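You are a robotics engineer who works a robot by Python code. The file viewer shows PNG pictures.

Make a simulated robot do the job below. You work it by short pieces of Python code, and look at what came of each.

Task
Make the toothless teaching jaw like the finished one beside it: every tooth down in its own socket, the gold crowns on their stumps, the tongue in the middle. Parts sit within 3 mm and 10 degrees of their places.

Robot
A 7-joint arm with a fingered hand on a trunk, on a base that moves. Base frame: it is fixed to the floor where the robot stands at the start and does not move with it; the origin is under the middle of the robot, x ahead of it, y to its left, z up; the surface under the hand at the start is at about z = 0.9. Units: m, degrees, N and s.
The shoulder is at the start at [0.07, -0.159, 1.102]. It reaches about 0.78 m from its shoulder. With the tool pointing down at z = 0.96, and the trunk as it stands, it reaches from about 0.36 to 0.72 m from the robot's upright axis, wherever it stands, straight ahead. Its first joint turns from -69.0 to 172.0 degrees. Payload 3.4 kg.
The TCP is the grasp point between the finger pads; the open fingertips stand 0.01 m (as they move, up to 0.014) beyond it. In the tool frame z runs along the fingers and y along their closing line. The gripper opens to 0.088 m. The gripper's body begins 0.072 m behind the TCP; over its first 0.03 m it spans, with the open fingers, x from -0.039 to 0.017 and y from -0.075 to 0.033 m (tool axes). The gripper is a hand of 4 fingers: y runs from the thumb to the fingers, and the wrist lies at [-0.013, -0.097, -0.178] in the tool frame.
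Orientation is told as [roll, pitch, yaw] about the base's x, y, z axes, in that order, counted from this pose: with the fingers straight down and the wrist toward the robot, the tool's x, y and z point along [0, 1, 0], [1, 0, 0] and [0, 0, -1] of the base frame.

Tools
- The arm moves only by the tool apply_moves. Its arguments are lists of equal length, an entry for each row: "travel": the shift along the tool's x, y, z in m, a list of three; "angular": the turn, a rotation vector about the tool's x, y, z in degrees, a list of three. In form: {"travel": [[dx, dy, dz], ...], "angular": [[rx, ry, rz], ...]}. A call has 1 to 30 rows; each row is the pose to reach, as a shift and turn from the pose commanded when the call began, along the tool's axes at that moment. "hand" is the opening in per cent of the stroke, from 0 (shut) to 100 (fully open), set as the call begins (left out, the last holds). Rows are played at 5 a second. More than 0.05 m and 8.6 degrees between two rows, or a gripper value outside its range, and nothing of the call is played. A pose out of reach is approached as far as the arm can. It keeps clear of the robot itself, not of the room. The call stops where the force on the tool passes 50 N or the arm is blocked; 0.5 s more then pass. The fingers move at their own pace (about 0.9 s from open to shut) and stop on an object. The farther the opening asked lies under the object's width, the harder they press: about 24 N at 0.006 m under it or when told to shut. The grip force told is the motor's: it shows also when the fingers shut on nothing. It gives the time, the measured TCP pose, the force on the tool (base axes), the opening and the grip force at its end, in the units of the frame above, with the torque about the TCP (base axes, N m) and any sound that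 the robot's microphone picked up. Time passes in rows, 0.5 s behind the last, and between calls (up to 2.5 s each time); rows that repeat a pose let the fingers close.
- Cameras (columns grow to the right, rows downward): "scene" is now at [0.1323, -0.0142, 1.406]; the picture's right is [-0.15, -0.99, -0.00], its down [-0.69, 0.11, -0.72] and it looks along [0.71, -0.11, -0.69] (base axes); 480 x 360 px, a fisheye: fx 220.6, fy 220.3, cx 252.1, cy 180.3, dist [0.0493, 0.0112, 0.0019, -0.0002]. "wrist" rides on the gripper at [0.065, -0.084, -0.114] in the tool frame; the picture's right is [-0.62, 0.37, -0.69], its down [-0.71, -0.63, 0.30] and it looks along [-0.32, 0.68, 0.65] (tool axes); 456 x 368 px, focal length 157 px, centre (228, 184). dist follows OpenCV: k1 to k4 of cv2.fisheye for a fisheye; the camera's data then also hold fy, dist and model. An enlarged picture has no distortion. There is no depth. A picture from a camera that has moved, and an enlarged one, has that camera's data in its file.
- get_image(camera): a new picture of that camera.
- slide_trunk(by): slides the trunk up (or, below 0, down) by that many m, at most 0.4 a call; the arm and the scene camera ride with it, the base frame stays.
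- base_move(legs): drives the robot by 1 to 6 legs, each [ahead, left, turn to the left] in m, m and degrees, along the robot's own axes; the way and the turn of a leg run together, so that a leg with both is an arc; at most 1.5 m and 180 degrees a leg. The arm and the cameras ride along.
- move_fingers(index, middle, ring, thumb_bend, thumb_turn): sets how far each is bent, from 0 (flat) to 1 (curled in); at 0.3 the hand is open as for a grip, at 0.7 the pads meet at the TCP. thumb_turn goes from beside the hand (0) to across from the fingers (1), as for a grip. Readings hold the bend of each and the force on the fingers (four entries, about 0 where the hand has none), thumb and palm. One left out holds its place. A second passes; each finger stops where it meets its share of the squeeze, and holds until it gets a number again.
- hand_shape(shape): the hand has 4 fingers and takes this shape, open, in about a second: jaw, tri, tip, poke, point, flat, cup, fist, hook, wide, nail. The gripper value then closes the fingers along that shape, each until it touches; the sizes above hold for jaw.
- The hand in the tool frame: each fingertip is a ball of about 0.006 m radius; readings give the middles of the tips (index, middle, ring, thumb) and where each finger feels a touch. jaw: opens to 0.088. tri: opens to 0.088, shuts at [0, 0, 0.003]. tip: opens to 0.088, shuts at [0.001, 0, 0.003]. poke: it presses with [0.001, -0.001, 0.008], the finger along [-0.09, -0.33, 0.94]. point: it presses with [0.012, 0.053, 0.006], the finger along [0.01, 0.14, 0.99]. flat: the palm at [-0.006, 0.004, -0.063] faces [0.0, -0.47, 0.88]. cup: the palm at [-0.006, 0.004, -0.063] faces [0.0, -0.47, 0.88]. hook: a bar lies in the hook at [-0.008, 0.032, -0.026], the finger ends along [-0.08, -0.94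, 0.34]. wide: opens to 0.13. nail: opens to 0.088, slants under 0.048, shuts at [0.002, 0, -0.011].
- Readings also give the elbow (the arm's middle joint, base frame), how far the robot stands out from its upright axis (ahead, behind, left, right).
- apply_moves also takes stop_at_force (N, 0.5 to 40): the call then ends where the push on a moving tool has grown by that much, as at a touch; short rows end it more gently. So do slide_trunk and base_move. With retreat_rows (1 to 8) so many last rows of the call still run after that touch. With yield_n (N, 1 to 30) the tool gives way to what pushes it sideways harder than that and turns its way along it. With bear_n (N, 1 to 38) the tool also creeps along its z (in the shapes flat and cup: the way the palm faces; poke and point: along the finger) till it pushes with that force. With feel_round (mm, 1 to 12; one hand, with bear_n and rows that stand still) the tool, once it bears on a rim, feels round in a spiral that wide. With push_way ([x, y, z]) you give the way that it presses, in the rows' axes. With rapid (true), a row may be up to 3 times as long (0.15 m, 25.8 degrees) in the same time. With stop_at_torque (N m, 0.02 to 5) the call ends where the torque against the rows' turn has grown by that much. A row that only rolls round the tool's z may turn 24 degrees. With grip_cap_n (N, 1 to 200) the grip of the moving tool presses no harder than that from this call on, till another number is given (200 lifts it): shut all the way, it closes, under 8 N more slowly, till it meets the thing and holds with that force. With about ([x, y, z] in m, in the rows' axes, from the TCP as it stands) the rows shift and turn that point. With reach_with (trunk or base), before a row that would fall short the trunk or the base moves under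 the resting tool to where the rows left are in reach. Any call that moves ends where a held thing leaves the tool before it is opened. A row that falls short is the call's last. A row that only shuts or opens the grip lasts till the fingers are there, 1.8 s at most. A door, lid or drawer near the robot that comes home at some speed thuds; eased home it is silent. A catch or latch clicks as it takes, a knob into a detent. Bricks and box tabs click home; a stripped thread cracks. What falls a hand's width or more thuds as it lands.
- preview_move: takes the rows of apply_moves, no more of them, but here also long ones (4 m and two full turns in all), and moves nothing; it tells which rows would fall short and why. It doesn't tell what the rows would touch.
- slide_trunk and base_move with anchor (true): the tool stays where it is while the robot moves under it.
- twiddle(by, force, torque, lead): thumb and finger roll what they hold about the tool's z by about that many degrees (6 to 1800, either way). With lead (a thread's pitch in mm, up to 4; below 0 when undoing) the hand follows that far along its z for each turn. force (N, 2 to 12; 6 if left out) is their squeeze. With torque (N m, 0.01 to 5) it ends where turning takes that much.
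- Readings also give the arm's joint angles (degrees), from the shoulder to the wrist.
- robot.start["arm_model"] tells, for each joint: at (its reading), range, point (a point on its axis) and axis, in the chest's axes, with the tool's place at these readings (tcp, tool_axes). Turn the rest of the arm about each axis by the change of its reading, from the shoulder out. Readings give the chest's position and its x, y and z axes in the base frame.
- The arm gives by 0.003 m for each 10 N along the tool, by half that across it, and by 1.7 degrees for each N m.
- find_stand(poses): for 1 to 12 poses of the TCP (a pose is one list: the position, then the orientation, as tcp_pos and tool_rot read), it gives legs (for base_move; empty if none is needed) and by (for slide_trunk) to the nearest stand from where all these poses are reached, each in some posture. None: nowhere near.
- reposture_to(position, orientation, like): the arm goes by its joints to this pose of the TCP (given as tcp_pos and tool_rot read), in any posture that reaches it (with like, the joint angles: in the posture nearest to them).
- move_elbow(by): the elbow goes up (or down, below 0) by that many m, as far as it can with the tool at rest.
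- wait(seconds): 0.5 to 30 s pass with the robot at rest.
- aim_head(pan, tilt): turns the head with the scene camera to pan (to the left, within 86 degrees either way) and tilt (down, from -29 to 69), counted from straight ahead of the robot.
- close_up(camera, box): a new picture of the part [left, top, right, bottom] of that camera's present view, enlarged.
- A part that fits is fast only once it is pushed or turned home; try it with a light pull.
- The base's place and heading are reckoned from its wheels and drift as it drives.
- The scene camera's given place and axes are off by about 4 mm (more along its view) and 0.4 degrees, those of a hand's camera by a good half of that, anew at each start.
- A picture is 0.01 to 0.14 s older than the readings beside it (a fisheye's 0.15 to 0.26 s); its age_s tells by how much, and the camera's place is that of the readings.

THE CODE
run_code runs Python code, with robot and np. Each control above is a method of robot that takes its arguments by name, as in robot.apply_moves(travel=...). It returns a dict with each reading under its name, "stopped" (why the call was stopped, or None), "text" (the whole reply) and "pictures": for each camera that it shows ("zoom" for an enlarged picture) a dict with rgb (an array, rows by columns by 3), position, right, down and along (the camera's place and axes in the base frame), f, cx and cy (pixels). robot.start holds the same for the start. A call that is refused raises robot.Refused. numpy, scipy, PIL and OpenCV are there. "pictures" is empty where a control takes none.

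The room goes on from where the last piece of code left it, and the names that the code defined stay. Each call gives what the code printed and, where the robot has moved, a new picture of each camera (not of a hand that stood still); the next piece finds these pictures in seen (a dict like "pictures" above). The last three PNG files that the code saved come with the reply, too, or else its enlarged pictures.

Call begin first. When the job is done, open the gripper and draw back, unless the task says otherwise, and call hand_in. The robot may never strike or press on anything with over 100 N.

Request:
begin()

```text
The code runs in /workdir/runs/start0.
t: 0.0
tcp_pos: [0.3615, -0.4155, 1.157]
tool_rot: [0.0, 0.0, -0.1]
wrist_force: [-0.2, 0.1, 0.3]
moment: [0.0, 0.01, 0.02]
grip_width: 0.0874
grip_force: 0.0
shape: jaw
bend: [0.3, 0.3, 0.3, 0.3, 0.97]
finger forces: [0.0, 0.1, 0.0, 0.0, 0.0, 0.1]
fingertips: [[0.0052, 0.0483, 0.0017], [-0.0089, 0.0499, 0.0027], [-0.0231, 0.0501, 0.001], [0.0001, -0.0506, 0.0016]]
joint angles: [154.4, -9.5, -76.5, 102.3, -115.2, 76.9, 93.4]
elbow: [0.1972, -0.1413, 1.3541]
trunk travel left (down, up): [-0.725, 0.115]
robot x, y, heading: [0.0019, -0.0035, 0.1]
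stands out: [0.425, 0.225, 0.226, 0.464]
chest position: [0.0001, -0.001, 1.1025]
chest axes: [[1.0, 0.0, -0.0002], [0.0, 1.0, 0.0012], [0.0002, -0.0012, 1.0]]
head pan, tilt: [-8.7, 44.0]
at 0 s; pictures: scene, wrist
```

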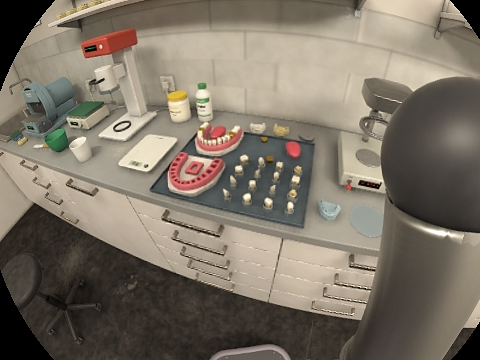

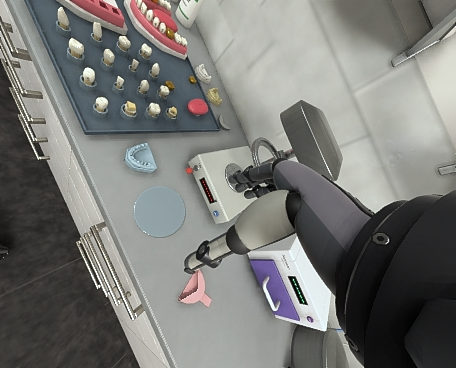

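```python
import json
print(robot.start.keys())
print(robot.start['arm_model'])
for k,v in robot.start['pictures'].items(): print(k,{a:b for a,b in v.items() if a!='rgb'})
r=robot.close_up(camera='scene',box=[145,105,325,240])
print({a:b for a,b in r['pictures']['zoom'].items() if a!='rgb'}, r['pictures']['zoom']['rgb'].shape)
r=robot.close_up(camera='scene',box=[160,115,260,200])
r=robot.close_up(camera='scene',box=[215,130,315,220])
```

```text
dict_keys(['stopped', 'text', 't', 'tcp_pos', 'tool_rot', 'wrist_force', 'moment', 'grip_width', 'grip_force', 'shape', 'bend', 'finger forces', 'fingertips', 'joint angles', 'elbow', 'trunk travel left (down, up)', 'robot x, y, heading', 'stands out', 'chest position', 'chest axes', 'head pan, tilt', 'pictures', 'arm_model'])
{'at': [154.39, -9.53, -76.5, 102.3, -115.2, 76.87, 93.35], 'range': [[-66.0, 170.0], [-23.0, 147.0], [-147.0, 147.0], [2.0, 144.0], [-164.0, 164.0], [-115.0, 115.0], [-172.0, 172.0]], 'point': [[0.0698, -0.0908, 0.0004], [0.0698, -0.1574, 0.0005], [0.1055, -0.1435, 0.0751], [0.1969, -0.1383, 0.2505], [0.2276, -0.2304, 0.262], [0.264, -0.4237, 0.2332], [0.2971, -0.4237, 0.1893]], 'axis': [[0.0, -1.0, 0.0012], [0.9018, -0.0005, -0.4321], [0.4261, 0.1666, 0.8892], [0.8603, 0.2296, -0.4552], [0.1827, -0.9724, -0.1451], [0.797, 0.0601, 0.601], [0.6022, -0.0013, -0.7984]], 'slides': [False, False, False, False, False, False, False], 'tcp': [0.3609, -0.4114, 0.0554], 'tool_axes': [[-0.0005, 1.0, -0.002], [1.0, 0.0005, 0.0005], [0.0005, -0.002, -1.0]]}
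scene {'position': array([ 0.1323, -0.0142,  1.406 ]), 'right': array([-0.1505, -0.9886, -0.0012]), 'down': array([-0.6869,  0.1054, -0.7191]), 'along': array([ 0.711 , -0.1075, -0.6949]), 'f': 220.6, 'cx': 252.1, 'cy': 180.3, 'fy': 220.3, 'dist': array([ 0.0493,  0.0112,  0.0019, -0.0002]), 'model': 'fisheye', 'age_s': 0.189}
wrist {'position': array([ 0.2767, -0.3495,  1.2705]), 'right': array([ 0.3693, -0.6209,  0.6914]), 'down': array([-0.6307, -0.7139, -0.3042]), 'along': array([ 0.6825, -0.3238, -0.6553]), 'f': 157.4, 'cx': 228.0, 'cy': 184.0, 'age_s': 0.03}
{'position': array([ 0.1323, -0.0142,  1.406 ]), 'right': array([-0.1505, -0.9886, -0.0012]), 'down': array([-0.6869,  0.1054, -0.7191]), 'along': array([ 0.711 , -0.1075, -0.6949]), 'f': 537.7, 'cx': 289.9, 'cy': 262.1, 'age_s': 0.189} (480, 480, 3)
at 0 s; pictures: 002_zoom.png, 003_zoom.png, 004_zoom.png
```

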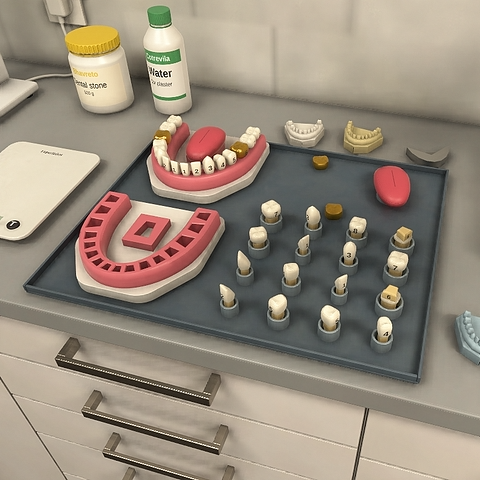

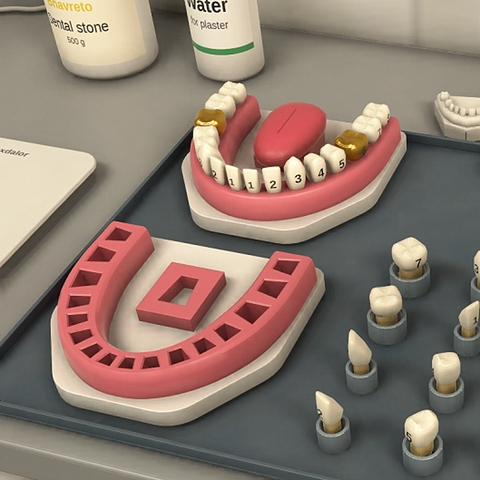

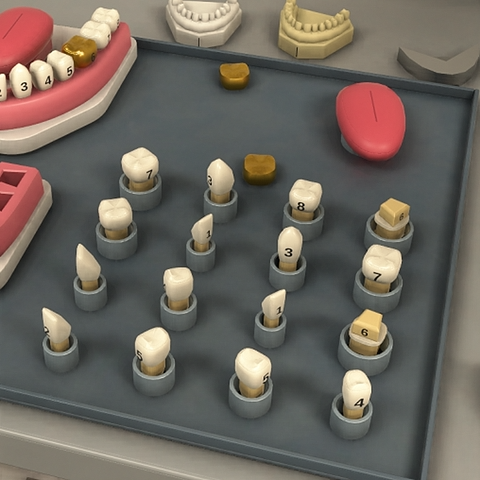

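```python
import cv2, pickle
from PIL import Image, ImageDraw
from scipy.spatial.transform import Rotation as Rot
np.set_printoptions(precision=4,suppress=True,linewidth=160)
R0=np.array([[0,1,0],[1,0,0],[0,0,-1.]]).T
def rpy2R(rpy): return Rot.from_euler('xyz',rpy,degrees=True).as_matrix()@R0
def R2rpy(R): return Rot.from_matrix(R@R0.T).as_euler('xyz',degrees=True)
def ray(p,u,v):
    x=(u-p['cx'])/p['f']; y=(v-p['cy'])/p.get('fy',p['f'])
    if p.get('model')=='fisheye':
        td=np.hypot(x,y); k=p['dist']; t=td
        for i in range(20): t=td/(1+k[0]*t**2+k[1]*t**4+k[2]*t**6+k[3]*t**8)
        s=np.tan(t)/max(td,1e-9); x*=s;y*=s
    d=x*np.array(p['right'])+y*np.array(p['down'])+np.array(p['along'])
    return d/np.linalg.norm(d)
def onz(p,u,v,z):
    d=ray(p,u,v); o=np.array(p['position']); return o+d*(z-o[2])/d[2]
def proj(p,X):
    X=np.asarray(X,float); d=X-np.array(p['position'])
    x=d@np.array(p['right']);y=d@np.array(p['down']);z=d@np.array(p['along'])
    x=x/z;y=y/z
    if p.get('model')=='fisheye':
        r=np.hypot(x,y);t=np.arctan(r);k=p['dist'];s=t*(1+k[0]*t**2+k[1]*t**4+k[2]*t**6+k[3]*t**8)/np.maximum(r,1e-9);x=x*s;y=y*s
    return np.stack([p['cx']+p['f']*x,p['cy']+p.get('fy',p['f'])*y],-1)
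z1=robot.close_up(camera='scene',box=[145,105,325,240])['pictures']['zoom']
for n,(u,v) in dict(trayFL=(24,288),trayFR=(419,378),trayBR=(447,170),cupFL=(229,312),cupFR=(381,346),cupBL=(271,228),cupBR=(402,252),jaw=(146,240),ref=(207,165),cr1=(320,165),cr2=(334,213),tong=(392,195)).items():
    print(n,onz(z1,u,v,0.905))
import os; print(os.listdir('.'))
```

```text
trayFL [0.6494 0.2514 0.905 ]
trayFR [ 0.4427 -0.204   0.905 ]
trayBR [ 0.8195 -0.3771  0.905 ]
cupFL [ 0.5694 -0.0048  0.905 ]
cupFR [ 0.4912 -0.1746  0.905 ]
cupBL [ 0.7186 -0.0755  0.905 ]
cupBR [ 0.6413 -0.2462  0.905 ]
jaw [0.7195 0.1009 0.905 ]
ref [0.8935 0.0088 0.905 ]
cr1 [ 0.8651 -0.1754  0.905 ]
cr2 [ 0.7384 -0.172   0.905 ]
tong [ 0.768  -0.2694  0.905 ]
['now.json', '.link', '.new', '.mark', '.shown', 'printed.txt', 'pics']
at 0 s; pictures: 005_zoom.png
```

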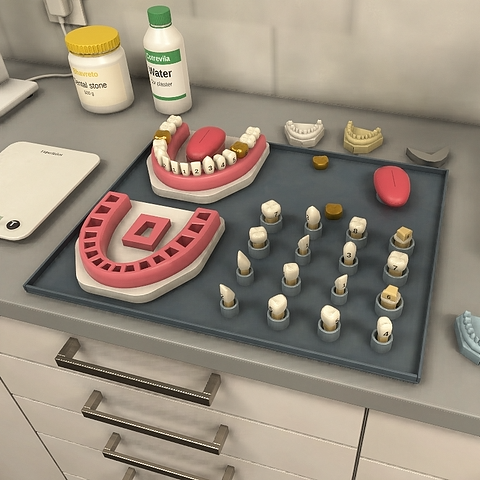

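```python
r=robot.aim_head(pan=0,tilt=69); print(r['text'])
```

```text
t: 1.3
tcp_pos: [0.3619, -0.4157, 1.1572]
tool_rot: [0.1, 0.0, -0.1]
wrist_force: [0.7, -0.4, 0.0]
moment: [-0.01, 0.04, 0.01]
grip_width: 0.0874
grip_force: 0.1
shape: jaw
bend: [0.3, 0.3, 0.3, 0.3, 0.97]
finger forces: [0.0, 0.1, 0.0, 0.0, 0.1, 0.0]
fingertips: [[0.0052, 0.0483, 0.0017], [-0.0089, 0.0499, 0.0027], [-0.0231, 0.0501, 0.001], [0.0001, -0.0506, 0.0016]]
joint angles: [154.3, -9.4, -76.5, 102.1, -115.2, 76.9, 93.5]
elbow: [0.1995, -0.1389, 1.3531]
trunk travel left (down, up): [-0.725, 0.115]
robot x, y, heading: [0.0019, -0.0035, 0.1]
stands out: [0.426, 0.225, 0.226, 0.465]
chest position: [0.0001, -0.001, 1.1025]
chest axes: [[1.0, 0.0, -0.0002], [0.0, 1.0, 0.0012], [0.0002, -0.0012, 1.0]]
head pan, tilt: [-0.1, 68.8]
at 1 s; pictures: scene, wrist
```

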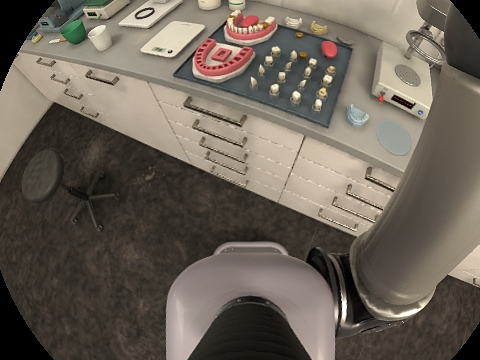

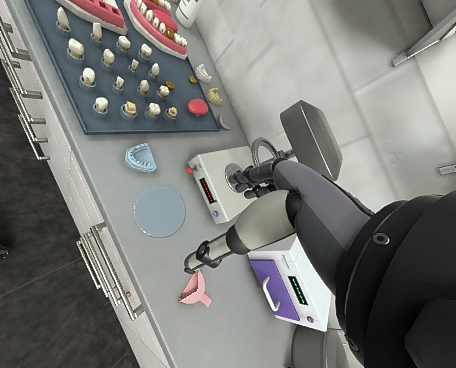

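```python
from scipy.optimize import least_squares
AM=robot.start['arm_model']
q0=np.array(AM['at']);PT=np.array(AM['point']);AX=np.array(AM['axis']);AX/=np.linalg.norm(AX,axis=1)[:,None]
RNG=np.array(AM['range']);T0=np.array(AM['tcp']);RT0=np.array(AM['tool_axes']).T
def fk(q,full=False):
    R=np.eye(3);t=np.zeros(3);pts=[];axs=[]
    for i in range(7):
        pts.append(R@PT[i]+t);axs.append(R@AX[i])
        Ri=cv2.Rodrigues(AX[i]*np.radians(q[i]-q0[i]))[0]
        t=R@(PT[i]-Ri@PT[i])+t;R=R@Ri
    if full: return R@T0+t,R@RT0,np.array(pts),np.array(axs)
    return R@T0+t,R@RT0
def ik(p,R,qi,it=80,m=4):
    q=np.array(qi,float)
    for k in range(it):
        t,Rc,pts,axs=fk(q,True)
        e=np.r_[p-t,0.2*cv2.Rodrigues(R@Rc.T)[0].ravel()]
        if np.linalg.norm(e)<2e-4: break
        J=np.vstack([np.cross(axs,t-pts).T,0.2*axs.T])
        dq=J.T@np.linalg.solve(J@J.T+1e-4*np.eye(6),e)
        s=np.abs(dq).max()
        if s>0.3:dq*=0.3/s
        q=np.clip(q+np.degrees(dq),RNG[:,0]+m,RNG[:,1]-m)
    return q,np.linalg.norm(e)
rng=np.random.default_rng(0)
def reach(p,R,n=8):
    for i in range(n):
        qi=q0 if i==0 else rng.uniform(RNG[:,0],RNG[:,1])
        q,e=ik(p,R,qi)
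        if e<1e-3: return q
    return None
for (u,v) in [(0.5,0.05),(0.58,0.05),(0.5,-0.05),(0.42,-0.1),(0.42,-0.3),(0.58,-0.3),(0.75,-0.15)]:
  for cz in (1.1025,1.2):
    s=''
    for yaw in range(-150,181,30):
        q=reach(np.array([u,v,0.96-cz]),rpy2R([0,0,yaw]),6)
        s+=' %4d'%yaw if q is not None else '    .'
    print(u,v,cz,s)
```

```text
0.5 0.05 1.1025     .    .  -90  -60  -30    0   30   60   90  120  150    .
0.5 0.05 1.2     . -120  -90  -60  -30    0   30   60   90  120  150    .
0.58 0.05 1.1025     .    .    .  -60  -30    0   30   60   90    .    .    .
0.58 0.05 1.2     .    .    .  -60  -30    0   30   60   90    .    .    .
0.5 -0.05 1.1025     . -120  -90    .  -30    0   30   60   90  120  150  180
0.5 -0.05 1.2  -150 -120  -90  -60  -30    0   30   60   90  120  150  180
0.42 -0.1 1.1025  -150 -120  -90  -60  -30    0   30   60   90  120  150  180
0.42 -0.1 1.2  -150 -120  -90  -60  -30    0   30   60   90  120  150  180
0.42 -0.3 1.1025  -150    .  -90  -60  -30    0   30   60   90  120  150  180
0.42 -0.3 1.2  -150 -120  -90  -60  -30    0   30   60   90  120  150  180
0.58 -0.3 1.1025     .    .  -90  -60  -30    0   30   60   90    .    .    .
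0.58 -0.3 1.2     . -120    .    .  -30    0   30   60    .    .    .    .
0.75 -0.15 1.1025     .    .    .    .    .    .    .    .    .    .    .    .
0.75 -0.15 1.2     .    .    .    .    .    .    .    .    .    .    .    .
at 1 s; pictures: none, as the robot has not moved
```

```python
r=robot.base_move(legs=[[0,0,-24.4],[0.06,0.43,0]]); print(r['text'])
r=robot.aim_head(pan=-10,tilt=55)
```

```text
t: 5.5
tcp_pos: [0.3866, -0.1659, 1.1561]
tool_rot: [0.0, 0.1, -25.3]
wrist_force: [-0.1, 0.2, -0.3]
moment: [0.01, 0.01, 0.02]
grip_width: 0.0874
grip_force: 0.0
shape: jaw
bend: [0.3, 0.3, 0.3, 0.3, 0.97]
finger forces: [0.1, 0.1, 0.1, 0.0, 0.1, 0.0]
fingertips: [[0.0052, 0.0483, 0.0017], [-0.0089, 0.0499, 0.0027], [-0.0231, 0.0501, 0.001], [0.0001, -0.0506, 0.0016]]
joint angles: [154.4, -9.5, -76.5, 102.2, -115.2, 76.9, 93.4]
elbow: [0.3553, 0.1489, 1.3555]
trunk travel left (down, up): [-0.725, 0.115]
robot x, y, heading: [0.2337, 0.3601, -25.1]
stands out: [0.426, 0.255, 0.254, 0.464]
chest position: [0.2341, 0.3603, 1.1029]
chest axes: [[0.9041, -0.4273, -0.0003], [0.4273, 0.9041, 0.0007], [0.0, -0.0008, 1.0]]
head pan, tilt: [-0.1, 68.8]
at 7 s; pictures: scene, wrist
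```

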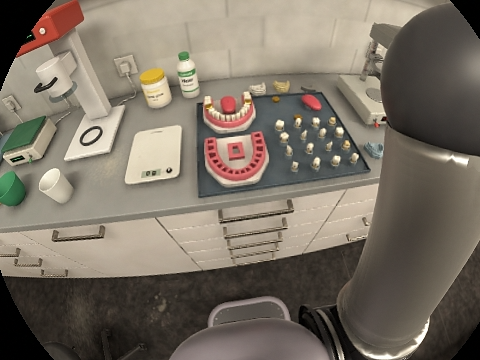

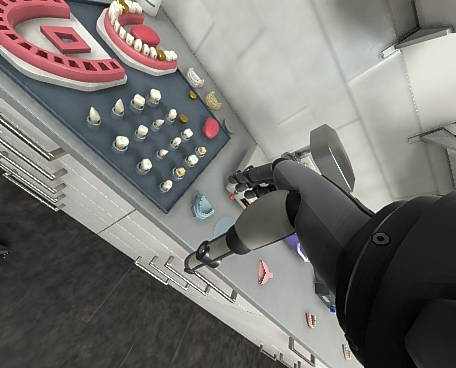

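```python
p=seen['scene']; rb=np.array([0.2337,0.3601]); h=np.radians(-25.1)
def loc(X): 
    d=X[:2]-rb; return np.array([d[0]*np.cos(h)+d[1]*np.sin(h),-d[0]*np.sin(h)+d[1]*np.cos(h),X[2]])
def tri(obs):
    A=np.zeros((3,3));b=np.zeros(3)
    for p,u,v in obs:
        d=ray(p,u,v);M=np.eye(3)-np.outer(d,d);A+=M;b+=M@np.array(p['position'])
    X=np.linalg.solve(A,b)
    return X,[np.round(proj(p,X)-[u,v],1) for p,u,v in obs]
s0=robot.start['pictures']['scene']
for n,a,b in [('h1L',(162,217),(219,220)),('h1R',(220,236),(292,213)),('trayFL',(150,190),(199,196)),('trayFR',(303,225),(370,171)),('h5L',(198,281),(236,264))]:
    X,e=tri([(s0,*a),(p,*b)]);print(n,loc(X),e)
print('edge',loc(onz(p,250,204,0.9)),loc(onz(p,100,218,0.9)),loc(onz(p,340,188,0.9)))
print('base',[loc(onz(p,250,296,z)) for z in (0.1,0.2,0.3)], 'cab bottom',loc(onz(p,215,268,0.1)))
r=robot.close_up(camera='scene',box=[170,170,340,340])
```

```text
h1L [0.392  0.0352 0.8209] [array([ 0.5, -1.1]), array([0.1, 1.5])]
h1R [ 0.3892 -0.1799  0.8055] [array([-0.1,  0.3]), array([-0. , -0.3])]
trayFL [0.4231 0.072  0.913 ] [array([ 0.5, -1.2]), array([0.1, 1.6])]
trayFR [ 0.4223 -0.4188  0.9172] [array([-0.1,  0.5]), array([-0. , -0.5])]
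h5L [0.3983 0.0247 0.226 ] [array([ 0.9, -1.9]), array([0.2, 2.1])]
edge [ 0.3899 -0.054   0.9   ] [0.41   0.3672 0.9   ] [ 0.3923 -0.3075  0.9   ]
base [array([ 0.2433, -0.0204,  0.1   ]), array([ 0.234 , -0.0198,  0.2   ]), array([ 0.2247, -0.0191,  0.3   ])] cab bottom [0.4358 0.153  0.1   ]
at 7 s; pictures: 011_zoom.png
```

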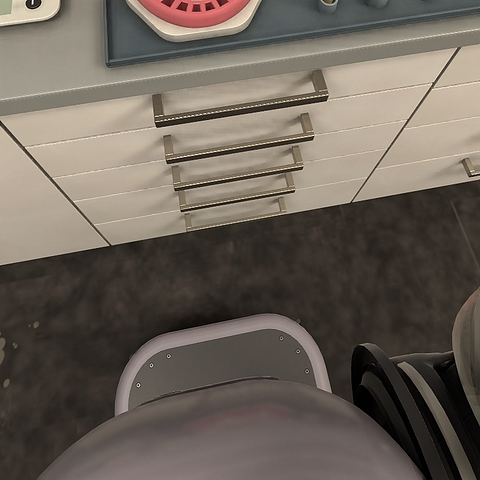

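```python
r=robot.base_move(legs=[[0.075,0,0]]); print(r['text'])
r=robot.aim_head(pan=-10,tilt=55)
p=robot.get_image(camera='scene')['pictures']['scene']
print({a:b for a,b in p.items() if a!='rgb'})
```

```text
t: 8.1
tcp_pos: [0.4559, -0.199, 1.1556]
tool_rot: [0.1, 0.1, -25.1]
wrist_force: [-0.7, 0.0, -0.5]
moment: [-0.02, 0.02, 0.0]
grip_width: 0.0878
grip_force: 0.1
shape: jaw
bend: [0.3, 0.3, 0.3, 0.3, 0.97]
finger forces: [0.1, 0.0, 0.1, 0.1, 0.1, 0.0]
fingertips: [[0.0052, 0.0483, 0.0017], [-0.0089, 0.0499, 0.0027], [-0.0231, 0.0501, 0.001], [0.0001, -0.0506, 0.0016]]
joint angles: [154.4, -9.4, -76.5, 102.2, -115.2, 76.9, 93.4]
elbow: [0.42, 0.1201, 1.3545]
trunk travel left (down, up): [-0.725, 0.115]
robot x, y, heading: [0.3053, 0.329, -25.1]
stands out: [0.427, 0.251, 0.253, 0.465]
chest position: [0.3033, 0.3285, 1.1009]
chest axes: [[0.905, -0.4253, -0.0014], [0.4253, 0.905, 0.0013], [0.0007, -0.0018, 1.0]]
head pan, tilt: [-10.0, 55.0]
{'position': array([0.4072, 0.2652, 1.391 ]), 'right': array([-0.5758, -0.8176, -0.0012]), 'down': array([-0.6694,  0.4723, -0.5734]), 'along': array([ 0.4694, -0.3294, -0.8193]), 'f': 220.6, 'cx': 252.1, 'cy': 180.3, 'fy': 220.3, 'dist': array([ 0.0493,  0.0112,  0.0019, -0.0002]), 'model': 'fisheye', 'age_s': 0.19}
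at 9 s; pictures: scene, wrist
```

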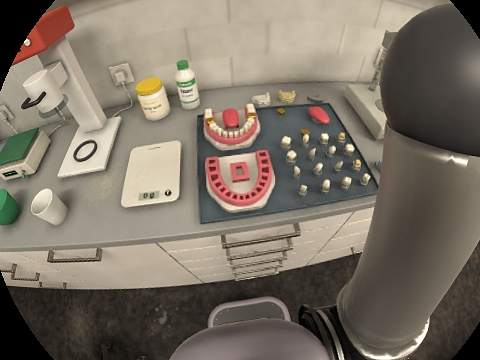

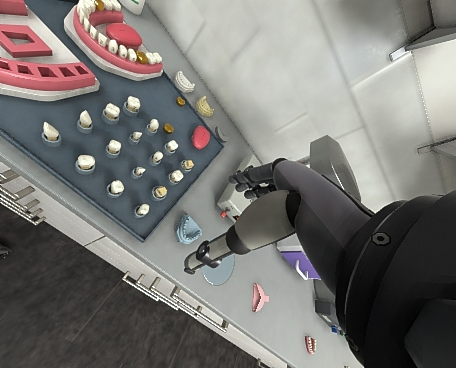

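```python
H=np.radians(-25.1);OW=np.array([0.3033,0.3285,0]);RW=Rot.from_euler('z',H).as_matrix()
def toW(X): return (np.asarray(X)-OW)@RW
def camW(p):
    q=dict(p);q['position']=toW(p['position'])
    for k in('right','down','along'):q[k]=np.asarray(p[k])@RW
    return q
DB={}
def zoom(cam,box,name=None):
    r=robot.close_up(camera=cam,box=[float(b) for b in box]);z=camW(r['pictures']['zoom'])
    if name: DB[name]=z
    return z
def save(im,name,s=1):
    if s!=1: im=cv2.resize(im,None,fx=s,fy=s,interpolation=cv2.INTER_CUBIC)
    Image.fromarray(im).save(name+'.png')
a=zoom('scene',[200,140,280,220],'s_jaw');b=zoom('scene',[195,88,265,158],'s_ref');c=zoom('scene',[275,120,375,210],'s_teeth')
for z,n in((a,'a'),(b,'b'),(c,'c')): print(z['f'],z['cx'],z['cy'],z['rgb'].shape);save(z['rgb'],n,2)
```

```text
1288.5 313.2 242.0 (480, 480, 3)
1378.5 389.1 620.0 (480, 480, 3)
921.9 -96.5 312.9 (480, 480, 3)
at 9 s; pictures: a.png, b.png, c.png
```

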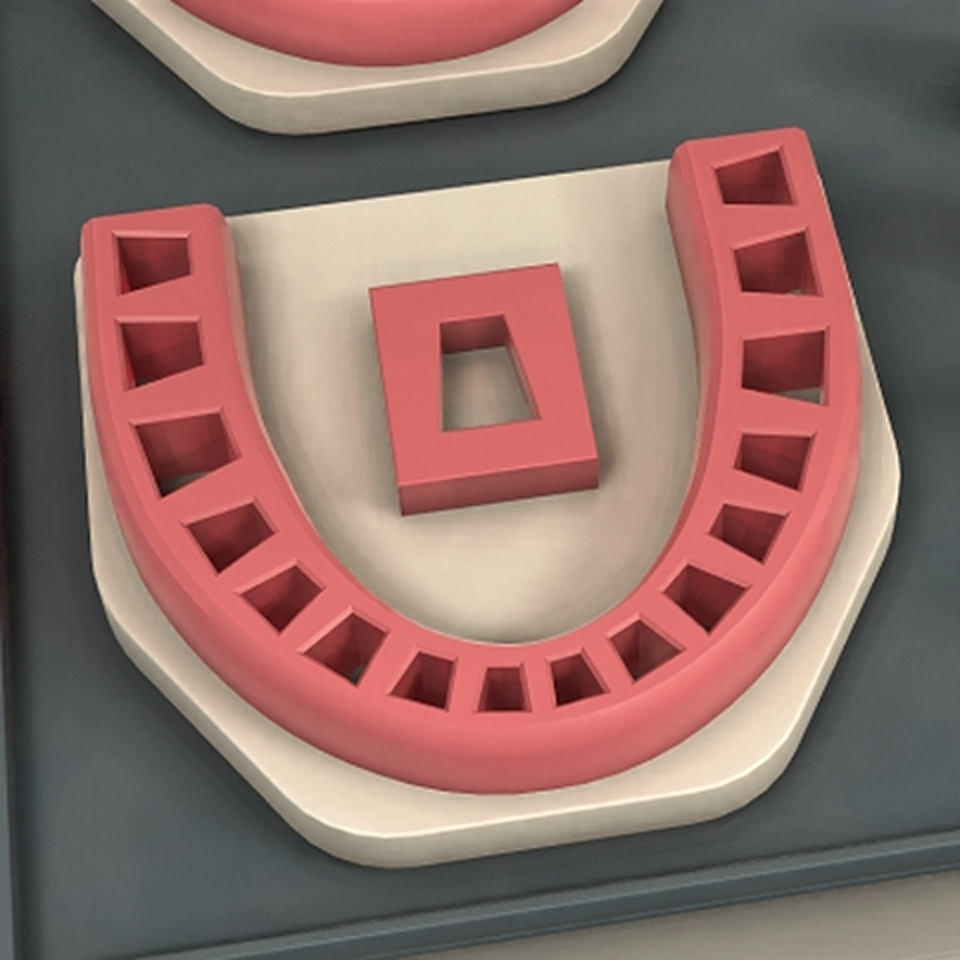

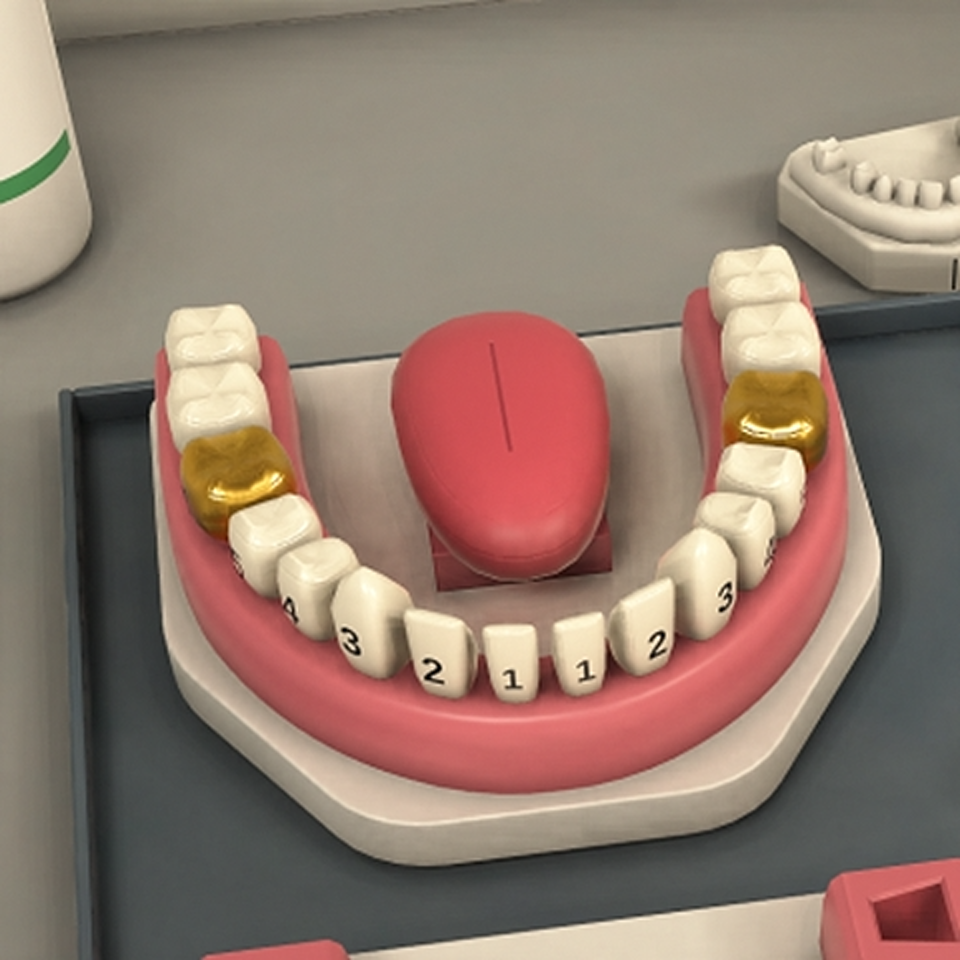

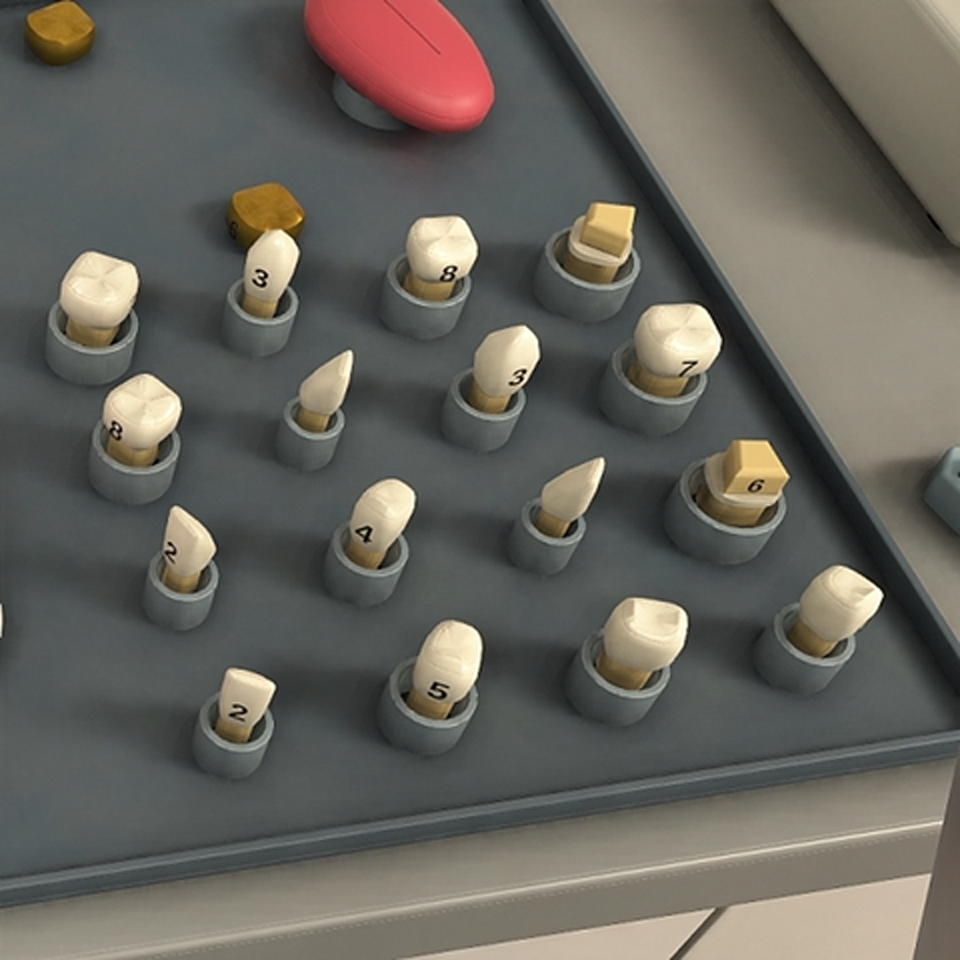

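```python
ST={}
def upd(r):
    ST['r']=r;ST['p']=toW(r['tcp_pos']);ST['R']=RW.T@rpy2R(r['tool_rot']);ST['F']=np.array(r['wrist_force'])@RW;ST['M']=np.array(r['moment'])@RW
    return r
def info(r=None,full=False):
    r=r or ST['r']
    print('p',ST['p'],'rpy',R2rpy(ST['R']).round(1),'F',ST['F'].round(1),'w',r['grip_width'],'gf',r['grip_force'],'stop',r['stopped'])
    extra=[l for l in r['text'].split('\n') if l.split(':')[0] not in ('t','tcp_pos','tool_rot','wrist_force','moment','grip_width','grip_force','shape','bend','finger forces','fingertips','joint angles','elbow','trunk travel left (down, up)','robot x, y, heading','stands out','chest position','chest axes','head pan, tilt')]
    if extra: print('   ',extra)
    if full: print('   q',r['joint angles'],'tips',r['fingertips'],'ff',r['finger forces'],'bend',r['bend'],'trunk',r['trunk travel left (down, up)'])
def rows_to(p,R,step=0.03,ang=7,p0=None,Rs=None,nmin=1):
    p0=ST['p'] if p0 is None else p0;Rs=ST['R'] if Rs is None else Rs
    d=Rs.T@(np.asarray(p)-p0);rv=Rot.from_matrix(Rs.T@R).as_rotvec(degrees=True)
    n=max(nmin,int(np.ceil(max(np.linalg.norm(d)/step,np.linalg.norm(rv)/ang))))
    return [(d*(i+1)/n).tolist() for i in range(n)],[(rv*(i+1)/n).tolist() for i in range(n)]
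def go(p,R=None,step=0.03,ang=7,hold=0,**kw):
    R=ST['R'] if R is None else R
    if np.ndim(R)==0: R=rpy2R([0,0,R])
    t,a=rows_to(p,R,step,ang)
    while len(t)+hold>30:
        upd(robot.apply_moves(travel=t[:25],angular=a[:25],**kw))
        if ST['r']['stopped']: return ST['r']
        t,a=rows_to(p,R,step,ang)
    t+= [t[-1]]*hold;a+=[a[-1]]*hold
    return upd(robot.apply_moves(travel=t,angular=a,**kw))
def still(n=1,**kw): return upd(robot.apply_moves(travel=[[0,0,0]]*n,angular=[[0,0,0]]*n,**kw))
upd(robot.hand_shape(shape='tip'));info(full=True)
for hnd in (60,40,25,10,0):
    still(3,hand=hnd);info(full=True)
still(3,hand=35)
z=zoom('wrist',[160,140,290,270]);save(z['rgb'],'a',2)
```

```text
p [ 0.3592 -0.4128  1.1566] rpy [ 0.1  0.  -0.1] F [-0.8 -0.  -0.3] w 0.0859 gf 0.1 stop None
   q [154.4, -9.5, -76.5, 102.2, -115.2, 76.9, 93.4] tips [[-0.0005, 0.0473, 0.0019], [-0.0085, -0.0032, -0.0348], [-0.0214, -0.0064, -0.0409], [0.0001, -0.0506, 0.0016]] ff [0.1, 0.1, 0.1, 0.0, 0.0, 0.0] bend [0.31, 0.9, 0.91, 0.33, 0.97] trunk [-0.725, 0.115]
p [ 0.3586 -0.4121  1.1567] rpy [ 0.1  0.  -0. ] F [0.1 0.4 0.5] w 0.0522 gf 0.0 stop None
    ['mean force: [-0.09, -0.08, -0.09]', "joints allow a turn about the tool's z of: [20.0, -90.0]"]
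   q [154.4, -9.7, -76.5, 102.4, -115.2, 77.0, 93.4] tips [[0.0007, 0.0331, 0.0027], [-0.0083, -0.0034, -0.0402], [-0.0209, -0.0062, -0.0462], [-0.0001, -0.0325, 0.0022]] ff [0.0, 0.0, 0.1, 0.0, 0.0, 0.1] bend [0.46, 0.93, 0.95, 0.46, 1.0] trunk [-0.725, 0.115]
p [ 0.3586 -0.4121  1.1566] rpy [ 0.1  0.  -0.1] F [ 0.1 -0.   0.2] w 0.0343 gf 0.0 stop None
    ['mean force: [-0.28, 0.01, -0.03]', "joints allow a turn about the tool's z of: [20.0, -90.0]"]
   q [154.4, -9.7, -76.5, 102.4, -115.2, 77.0, 93.4] tips [[-0.0004, 0.023, 0.0019], [-0.0082, -0.003, -0.0392], [-0.0209, -0.0062, -0.0462], [0.0006, -0.0241, 0.0025]] ff [0.0, 0.0, 0.0, 0.0, 0.1, 0.2] bend [0.54, 0.93, 0.95, 0.55, 1.0] trunk [-0.725, 0.115]
p [ 0.3586 -0.4121  1.1566] rpy [ 0.1  0.  -0.1] F [-0.4  0.1  0.2] w 0.0219 gf 0.0 stop None
    ['mean force: [0.16, 0.05, 0.09]', "joints allow a turn about the tool's z of: [20.0, -90.0]"]
   q [154.4, -9.7, -76.5, 102.4, -115.2, 77.0, 93.4] tips [[-0.0003, 0.0167, 0.0032], [-0.0083, -0.0032, -0.0396], [-0.0209, -0.0065, -0.0477], [-0.0003, -0.0178, 0.002]] ff [0.0, 0.0, 0.1, 0.0, 0.1, 0.0] bend [0.61, 0.93, 0.95, 0.6, 1.0] trunk [-0.725, 0.115]
p [ 0.3586 -0.4121  1.1566] rpy [ 0.1  0.  -0.1] F [0.3 0.  0.2] w 0.0066 gf 0.0 stop None
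    ['mean force: [-0.14, 0.16, -0.03]', "joints allow a turn about the tool's z of: [20.0, -90.0]"]
   q [154.4, -9.7, -76.5, 102.4, -115.2, 77.0, 93.4] tips [[0.0011, 0.011, 0.0039], [-0.0083, -0.0032, -0.0396], [-0.021, -0.006, -0.0461], [0.0003, -0.0107, 0.003]] ff [0.0, 0.0, 0.0, 0.0, 0.1, 0.1] bend [0.64, 0.93, 0.95, 0.67, 1.0] trunk [-0.725, 0.115]
p [ 0.3586 -0.4121  1.1566] rpy [ 0.1  0.  -0.1] F [-0.4 -0.2 -0.9] w 0.0 gf 23.7 stop None
    ['mean force: [-0.05, 0.0, 0.14]', "joints allow a turn about the tool's z of: [20.0, -90.0]"]
   q [154.4, -9.7, -76.5, 102.4, -115.2, 77.0, 93.4] tips [[0.0025, -0.0076, 0.0], [-0.0077, -0.0028, -0.0421], [-0.0212, -0.0062, -0.0474], [-0.006, 0.003, 0.0001]] ff [0.1, 0.0, 0.1, 0.0, 0.1, 0.0] bend [0.74, 0.94, 0.96, 0.7, 1.0] trunk [-0.725, 0.115]
at 20 s; pictures: scene, wrist, a.png
```

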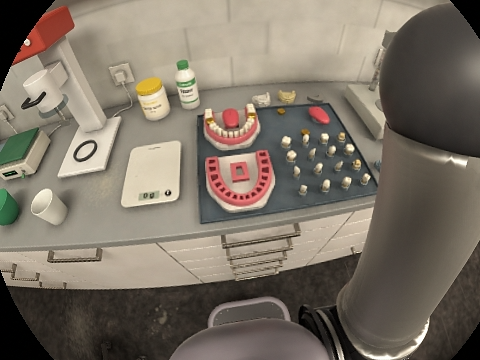

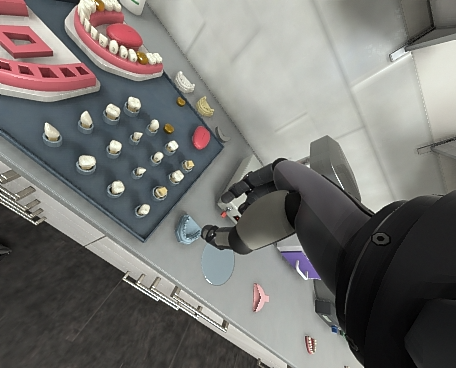

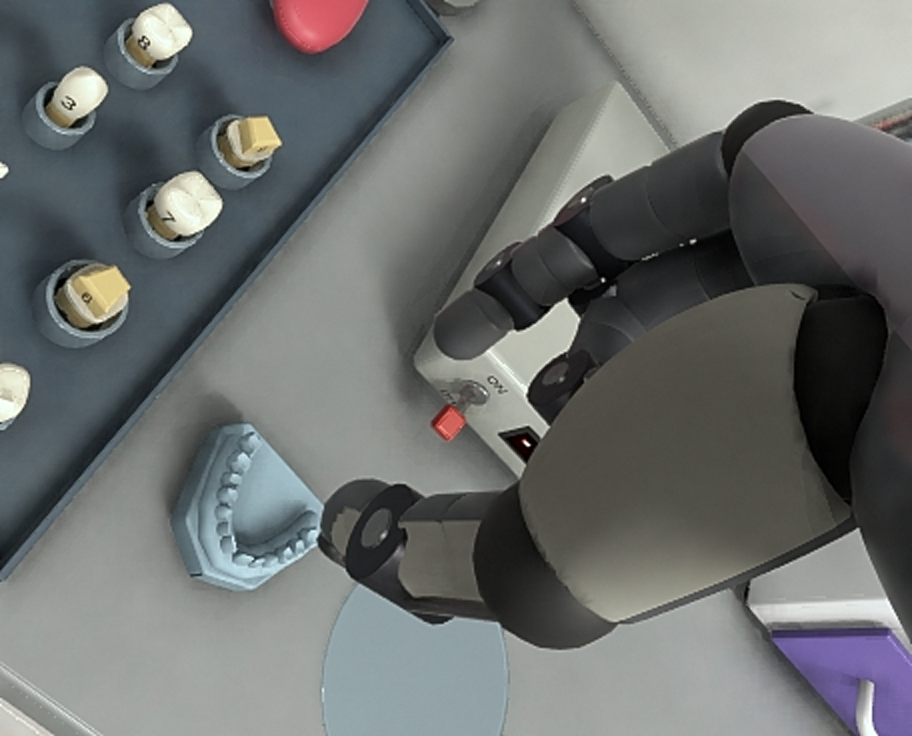

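```python
z=DB['s_jaw'];print('jaw',onz(z,245,190,0.93),onz(z,77,130,0.945),onz(z,378,88,0.945),onz(z,265,343,0.945))
z=DB['s_teeth']
for uv in [(116,368),(403,325),(46,162),(294,130),(132,108),(28,18),(200,30)]: print(onz(z,*uv,0.92))
def prev(p,R):
    if np.ndim(R)==0: R=rpy2R([0,0,R])
    t,a=rows_to(p,R,0.05,8)
    if len(t)>30: t,a=rows_to(p,R,0.2,20)
    return robot.preview_move(travel=t,angular=a)['text']
for p_,y in [([0.564,-0.105,1.06],0),([0.48,0.02,1.0],-85),([0.48,-0.1,1.0],85),([0.42,-0.04,1.0],0),([0.45,-0.3,1.0],-60),([0.45,-0.3,1.0],60)]:
    print(p_,y,prev(p_,y))
```

```text
jaw [ 0.4722 -0.0439  0.93  ] [0.5076 0.0267 0.945 ] [ 0.5085 -0.1118  0.945 ] [ 0.3832 -0.0396  0.945 ]
[ 0.3837 -0.1884  0.92  ]
[ 0.3826 -0.3723  0.92  ]
[ 0.5557 -0.1917  0.92  ]
[ 0.5551 -0.3767  0.92  ]
[ 0.5978 -0.2685  0.92  ]
[ 0.7128 -0.2192  0.92  ]
[ 0.6742 -0.3498  0.92  ]
[0.564, -0.105, 1.06] 0 would fall short: row 3, 4, 5, 6, 7, 8 (row 3: the arm would meet the robot's body; short by 0.037 m and 0.0 degrees; another posture of the arm reaches the last pose; with reach_with the robot looks for a place from which the rows are in reach)
fingertips at the last pose, as now bent (base frame): [[0.789, -0.015, 1.057], [0.764, -0.012, 1.1], [0.756, -0.023, 1.106], [0.75, 0.003, 1.058]]
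[0.48, 0.02, 1.0] -85 would fall short: row 3, 4, 5, 6, 7, 8, 9, 10, 11 (row 3: joint 2, 6 at its end (1 is at the shoulder); short by 0.029 m and 5.0 degrees; the last pose is in reach with the trunk moved by -0.05 m; with reach_with the robot looks for a place from which the rows are in reach)
fingertips at the last pose, as now bent (base frame): [[0.74, 0.123, 0.997], [0.74, 0.148, 1.04], [0.729, 0.155, 1.046], [0.754, 0.163, 0.998]]
[0.48, -0.1, 1.0] 85 every row is in reach
fingertips at the last pose, as now bent (base frame): [[0.706, 0.052, 0.997], [0.701, 0.027, 1.04], [0.711, 0.018, 1.046], [0.685, 0.015, 0.998]]
[0.42, -0.04, 1.0] 0 would fall short: row 2, 3, 4, 5, 6, 7, 8, 9 (row 2: the arm would meet the robot's body; short by 0.034 m and 0.0 degrees; another posture of the arm reaches the last pose; with reach_with the robot looks for a place from which the rows are in reach)
fingertips at the last pose, as now bent (base frame): [[0.686, 0.105, 0.997], [0.661, 0.108, 1.04], [0.653, 0.097, 1.046], [0.647, 0.123, 0.998]]
[0.45, -0.3, 1.0] -60 would fall short: row 5, 7, 8 (row 5: the arm would meet the robot's body; short by 0.009 m and 2.0 degrees; another posture of the arm reaches the last pose; with reach_with the robot looks for a place from which the rows are in reach)
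fingertips at the last pose, as now bent (base frame): [[0.586, -0.156, 0.997], [0.576, -0.132, 1.04], [0.563, -0.13, 1.046], [0.582, -0.113, 0.998]]
[0.45, -0.3, 1.0] 60 every row is in reach
fingertips at the last pose, as now bent (base frame): [[0.601, -0.123, 0.997], [0.586, -0.143, 1.04], [0.591, -0.155, 1.046], [0.566, -0.147, 0.998]]
at 20 s; pictures: scene, wrist
```

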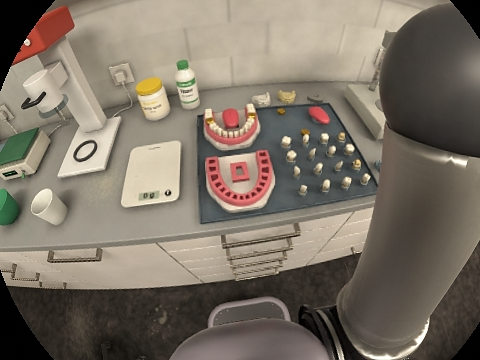

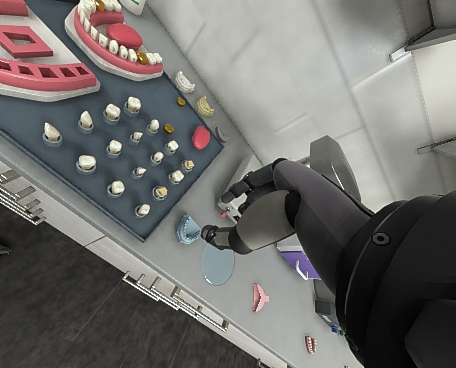

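```python
def sols(p,yaw,cz=1.2,n=60):
    out=[]
    for i in range(n):
        q,e=ik(np.array([p[0],p[1],p[2]-cz]),rpy2R([0,0,yaw]),rng.uniform(RNG[:,0],RNG[:,1]),it=60)
        if e<1e-3:
            el=fk(q,True)[2][3]+[0,0,cz]
            out.append((q,el,np.min(np.minimum(q-RNG[:,0],RNG[:,1]-q))))
    return out
for p_,y in [([0.51,0.027,0.97],-88),([0.385,-0.04,0.97],0),([0.51,-0.11,0.97],88),([0.385,-0.19,0.97],-60),([0.385,-0.37,0.97],60)]:
    S=sols(p_,y);print(p_,y,len(S))
    S.sort(key=lambda s:(np.sign(s[0][5]),s[1][2]))
    for s in S[::max(1,len(S)//9)]: print('   ',s[0].round(),s[1].round(2),round(s[2]))
```

```text
[0.51, 0.027, 0.97] -88 17
    [  92.   -1.   76.   66.  -99. -111.  152.] [ 0.35 -0.13  1.21] 4
    [104.  -6.  57.  66. -79. -99. 152.] [ 0.34 -0.11  1.25] 16
    [117. -19.  32.  66. -51. -83. 144.] [ 0.31 -0.05  1.3 ] 4
    [117. -19.  32.  66. -51. -83. 144.] [ 0.31 -0.05  1.3 ] 4
    [117. -19.  32.  66. -51. -83. 144.] [ 0.31 -0.05  1.3 ] 4
    [117. -19.  32.  66. -51. -83. 144.] [ 0.31 -0.05  1.3 ] 4
    [117. -19.  32.  66. -51. -83. 144.] [ 0.31 -0.05  1.3 ] 4
    [ 92.  -1.  76.  66.  81. 111. -28.] [ 0.35 -0.13  1.2 ] 4
    [ 92.  -1.  76.  66.  81. 111. -28.] [ 0.35 -0.13  1.2 ] 4
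    [ 92.  -1.  76.  66.  81. 111. -28.] [ 0.35 -0.13  1.2 ] 4
    [ 92.  -1.  76.  66.  81. 111. -28.] [ 0.35 -0.13  1.2 ] 4
    [ 92.  -1.  76.  66.  81. 111. -28.] [ 0.35 -0.13  1.2 ] 4
    [ 92.  -1.  76.  66.  81. 111. -28.] [ 0.35 -0.13  1.2 ] 4
    [ 95.  -2.  72.  66.  86. 109. -28.] [ 0.35 -0.12  1.22] 6
    [117. -19.  32.  66. 129.  83. -36.] [ 0.31 -0.05  1.3 ] 4
    [117. -19.  32.  66. 129.  83. -36.] [ 0.31 -0.05  1.3 ] 4
    [117. -19.  32.  66. 129.  83. -36.] [ 0.31 -0.05  1.3 ] 4
[0.385, -0.04, 0.97] 0 0
[0.51, -0.11, 0.97] 88 28
    [ 49.  38. 143.  87. -93. -89. -55.] [ 0.26 -0.32  1.07] 4
    [ 50.  39. 142.  87. -92. -88. -55.] [ 0.26 -0.32  1.07] 5
    [ 76.  50. 101.  87. -68. -68. -59.] [ 0.27 -0.35  1.16] 46
    [102.  48.  63.  87. -44. -54. -69.] [ 0.27 -0.35  1.23] 57
    [ 120.  -19.  -31.   87.   79.  -77. -139.] [ 0.31 -0.08  1.32] 4
    [ 125.   26.   19.   87.    9.  -45. -103.] [ 0.29 -0.27  1.32] 45
    [ 126.   -6.  -16.   87.   63.  -64. -134.] [ 0.31 -0.13  1.34] 17
    [ 54.  42. 134.  87.  93.  84. 125.] [ 0.26 -0.33  1.09] 13
    [ 127.   21.   13.   87. -160.   47.   69.] [ 0.3  -0.25  1.34] 4
    [ 128.    2.   -7.   87. -128.   57.   51.] [ 0.31 -0.17  1.35] 25
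[0.385, -0.19, 0.97] -60 12
    [  83.   61.   85.  137. -127. -111.  132.] [ 0.23 -0.39  1.18] 4
    [  91.   60.   77.  137. -124. -108.  135.] [ 0.23 -0.39  1.2 ] 7
    [ -62.  128. -132.  137. -115.  -94.  143.] [ 0.24 -0.37  1.27] 4
    [ 136.   35.   28.  137. -107.  -75.  150.] [ 0.25 -0.31  1.35] 7
    [ 97.  59.  70. 136.  58. 105. -43.] [ 0.24 -0.38  1.21] 8
    [109.  56.  58. 136.  61. 100. -40.] [ 0.24 -0.38  1.24] 8
    [ -62.  128. -132.  137.   65.   94.  -37.] [ 0.24 -0.37  1.27] 4
    [126.  47.  39. 136.  68.  87. -34.] [ 0.25 -0.35  1.3 ] 8
    [ -52.  134. -142.  137.   69.   86.  -34.] [ 0.25 -0.34  1.31] 5
    [151. -19.   4. 136.  94.  21. -22.] [ 0.22 -0.06  1.42] 4
    [151. -19.   4. 136.  94.  21. -22.] [ 0.22 -0.06  1.42] 4
    [150.  -7.   8. 136.  89.  32. -21.] [ 0.23 -0.12  1.43] 8
[0.385, -0.37, 0.97] 60 27
    [ -37.   75. -142.   99.  -69.  -74.  -64.] [ 0.05 -0.43  1.14] 5
    [116. 100.  58.  99. -61. -67. -67.] [ 0.06 -0.44  1.18] 45
    [ 148.   37.  -35.   99.   36.  -53. -135.] [ 0.2  -0.34  1.37] 22
    [ -50.   78. -133.   99.  115.   70.  114.] [ 0.06 -0.44  1.16] 14
    [ 94.  -2. -77.  99. -77. 111.  25.] [ 0.35 -0.17  1.21] 4
    [ 17. 104. 141.  99. 141.  54. 100.] [ 0.08 -0.43  1.26] 6
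    [ 14. 105. 143.  99. 143.  53.  98.] [ 0.08 -0.43  1.26] 4
    [ 131.   18.  -46.   99. -115.   71.   29.] [ 0.28 -0.27  1.36] 39
    [ 156.   45.  -31.   99. -160.   48.   57.] [ 0.17 -0.37  1.36] 4
at 20 s; pictures: none, as the robot has not moved
```

```python
def ikm(p,R,qi,it=60):
    q=np.array(qi,float);mid=RNG.mean(1);half=(RNG[:,1]-RNG[:,0])/2
    for k in range(it):
        t,Rc,pts,axs=fk(q,True)
        e=np.r_[p-t,0.2*cv2.Rodrigues(R@Rc.T)[0].ravel()]
        J=np.vstack([np.cross(axs,t-pts).T,0.2*axs.T])
        Jp=J.T@np.linalg.inv(J@J.T+1e-5*np.eye(6))
        g=np.exp(-(q-RNG[:,0])/12)-np.exp(-(RNG[:,1]-q)/12);g[3]=0
        dq=Jp@e
        if k<it-6: dq=dq+(np.eye(7)-Jp@J)@g*0.5
        s=np.abs(dq).max()
        if s>0.25:dq*=0.25/s
        q=np.clip(q+np.degrees(dq),RNG[:,0],RNG[:,1])
    t,Rc,pts,_=fk(q,True);e=np.linalg.norm(np.r_[p-t,0.2*cv2.Rodrigues(R@Rc.T)[0].ravel()])
    return q,(np.min(np.minimum(q-RNG[:,0],RNG[:,1]-q)) if e<1e-3 else -e*300),pts[3]
qn=np.array([95,45,65,95,-60,-75,0.])
yaws=list(range(-90,181,30))
print(' '*22,yaws)
for cz in (1.12,1.21):
  for (x,y) in [(0.385,-0.04),(0.45,-0.04),(0.51,0.03),(0.56,0.03),(0.51,-0.11),(0.56,-0.11),(0.385,-0.19),(0.45,-0.19),(0.555,-0.19),(0.61,-0.19),(0.385,-0.37),(0.45,-0.37),(0.555,-0.37),(0.61,-0.37),(0.68,-0.35),(0.72,-0.22)]:
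    s=''
    for yw in yaws:
        qi=qn.copy();qi[6]=np.clip(30-yw,-150,150)
        q,m,el=ikm(np.array([x,y,0.965-cz]),rpy2R([0,0,yw]),qi,40);s+='%5d'%m
    print('%.2f %.3f %6.2f'%(cz,x,y),s)
```

```text
[-90, -60, -30, 0, 30, 60, 90, 120, 150, 180]
1.12 0.385  -0.04    14   20    9    2    3   10   22   34   33   24
1.12 0.450  -0.04    19   30   22   16   17   26   39   42   27   17
1.12 0.510   0.03    12   22   33   36   36   44   54   37   17   -4
1.12 0.560   0.03     7   19   31   42   50   52   45   26   -7  -12
1.12 0.510  -0.11    29   34   30   26   31   42   49   31   16    6
1.12 0.560  -0.11    26   35   43   39   44   57   44   22   -5  -14
1.12 0.385  -0.19    16    6   -2   -3    5   16   28   31   23   18
1.12 0.450  -0.19    25   21   13   12   19   31   44   29   20   13
1.12 0.555  -0.19    31   36   39   38   45   57   38   17   -9  -15
1.12 0.610  -0.19    27   38   49   54   63   53   26  -10  -16  -19
1.12 0.385  -0.37     7   13   12   18   30   37   22   12   12    3
1.12 0.450  -0.37    24   23   24   30   42   40   24   14    7   -3
1.12 0.555  -0.37    32   39   50   55   58   38   -3  -11  -16  -27
1.12 0.610  -0.37    32   44   56   62   51   -3  -17  -26  -28  -31
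1.12 0.680  -0.35    -7   32   47   40   -5  -19  -32  -43  -45  -45
1.12 0.720  -0.22   -18   -5   34   36   -3  -17  -32  -43  -47  -47
1.21 0.385  -0.04     7    9   11    4    4   12   23   36   40   30
1.21 0.450  -0.04    12   21   24   17   19   27   40   49   33   23
1.21 0.510   0.03    12   22   31   38   38   46   53   42   22    0
1.21 0.560   0.03     7   19   30   39   48   51   44   28   -8  -14
1.21 0.510  -0.11    22   34   31   28   32   43   57   37   22   12
1.21 0.560  -0.11    28   38   44   40   45   58   51   28   -3   -5
1.21 0.385  -0.19     4    8    0    0    7   18   29   39   31   25
1.21 0.450  -0.19    15   22   14   14   21   32   46   37   26   19
1.21 0.555  -0.19    33   41   40   39   47   61   45   22   -2   -6
1.21 0.610  -0.19    31   43   50   52   64   59   21  -11  -19  -18
1.21 0.385  -0.37    20   14   13   20   32   45   34   22   18    4
1.21 0.450  -0.37    31   28   26   32   44   53   34   20   12   -2
1.21 0.555  -0.37    38   48   44   56   70   46   -4  -14  -16  -26
1.21 0.610  -0.37    39   53   53   67   49   -4  -18  -27  -31  -34
1.21 0.680  -0.35   -10   28   45   38   -4  -17  -34  -44  -48  -49
1.21 0.720  -0.22   -20   -6   30   33   -5  -18  -33  -44  -50  -51
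at 20 s; pictures: none, as the robot has not moved
```

```python
r=robot.base_move(legs=[[-0.05,0,0]]);print(r['robot x, y, heading'],r['chest position'])
r=robot.slide_trunk(by=0.07);print(r['text'])
```

```text
[0.2567, 0.3523, -25.1] [0.2567, 0.3506, 1.1021]
t: 22.3
tcp_pos: [0.4071, -0.1756, 1.2255]
tool_rot: [0.2, 0.0, -25.2]
wrist_force: [-0.7, -0.2, 0.6]
moment: [0.0, 0.0, -0.01]
grip_width: 0.0321
grip_force: 0.1
shape: tip
bend: [0.56, 0.93, 0.95, 0.55, 1.0]
finger forces: [0.0, 0.0, 0.0, 0.1, 0.0, 0.0]
fingertips: [[-0.0003, 0.0209, 0.0036], [-0.0083, -0.0031, -0.0399], [-0.0211, -0.0068, -0.0462], [0.0002, -0.0222, 0.0017]]
joint angles: [154.4, -9.6, -76.7, 102.5, -115.2, 77.0, 93.3]
elbow: [0.3788, 0.1416, 1.4235]
trunk travel left (down, up): [-0.795, 0.045]
robot x, y, heading: [0.2566, 0.3523, -25.1]
stands out: [0.402, 0.246, 0.253, 0.464]
chest position: [0.257, 0.3505, 1.1722]
chest axes: [[0.9045, -0.4264, -0.0001], [0.4264, 0.9045, 0.0011], [-0.0004, -0.0011, 1.0]]
head pan, tilt: [-10.0, 55.0]
at 22 s; pictures: scene, wrist
```

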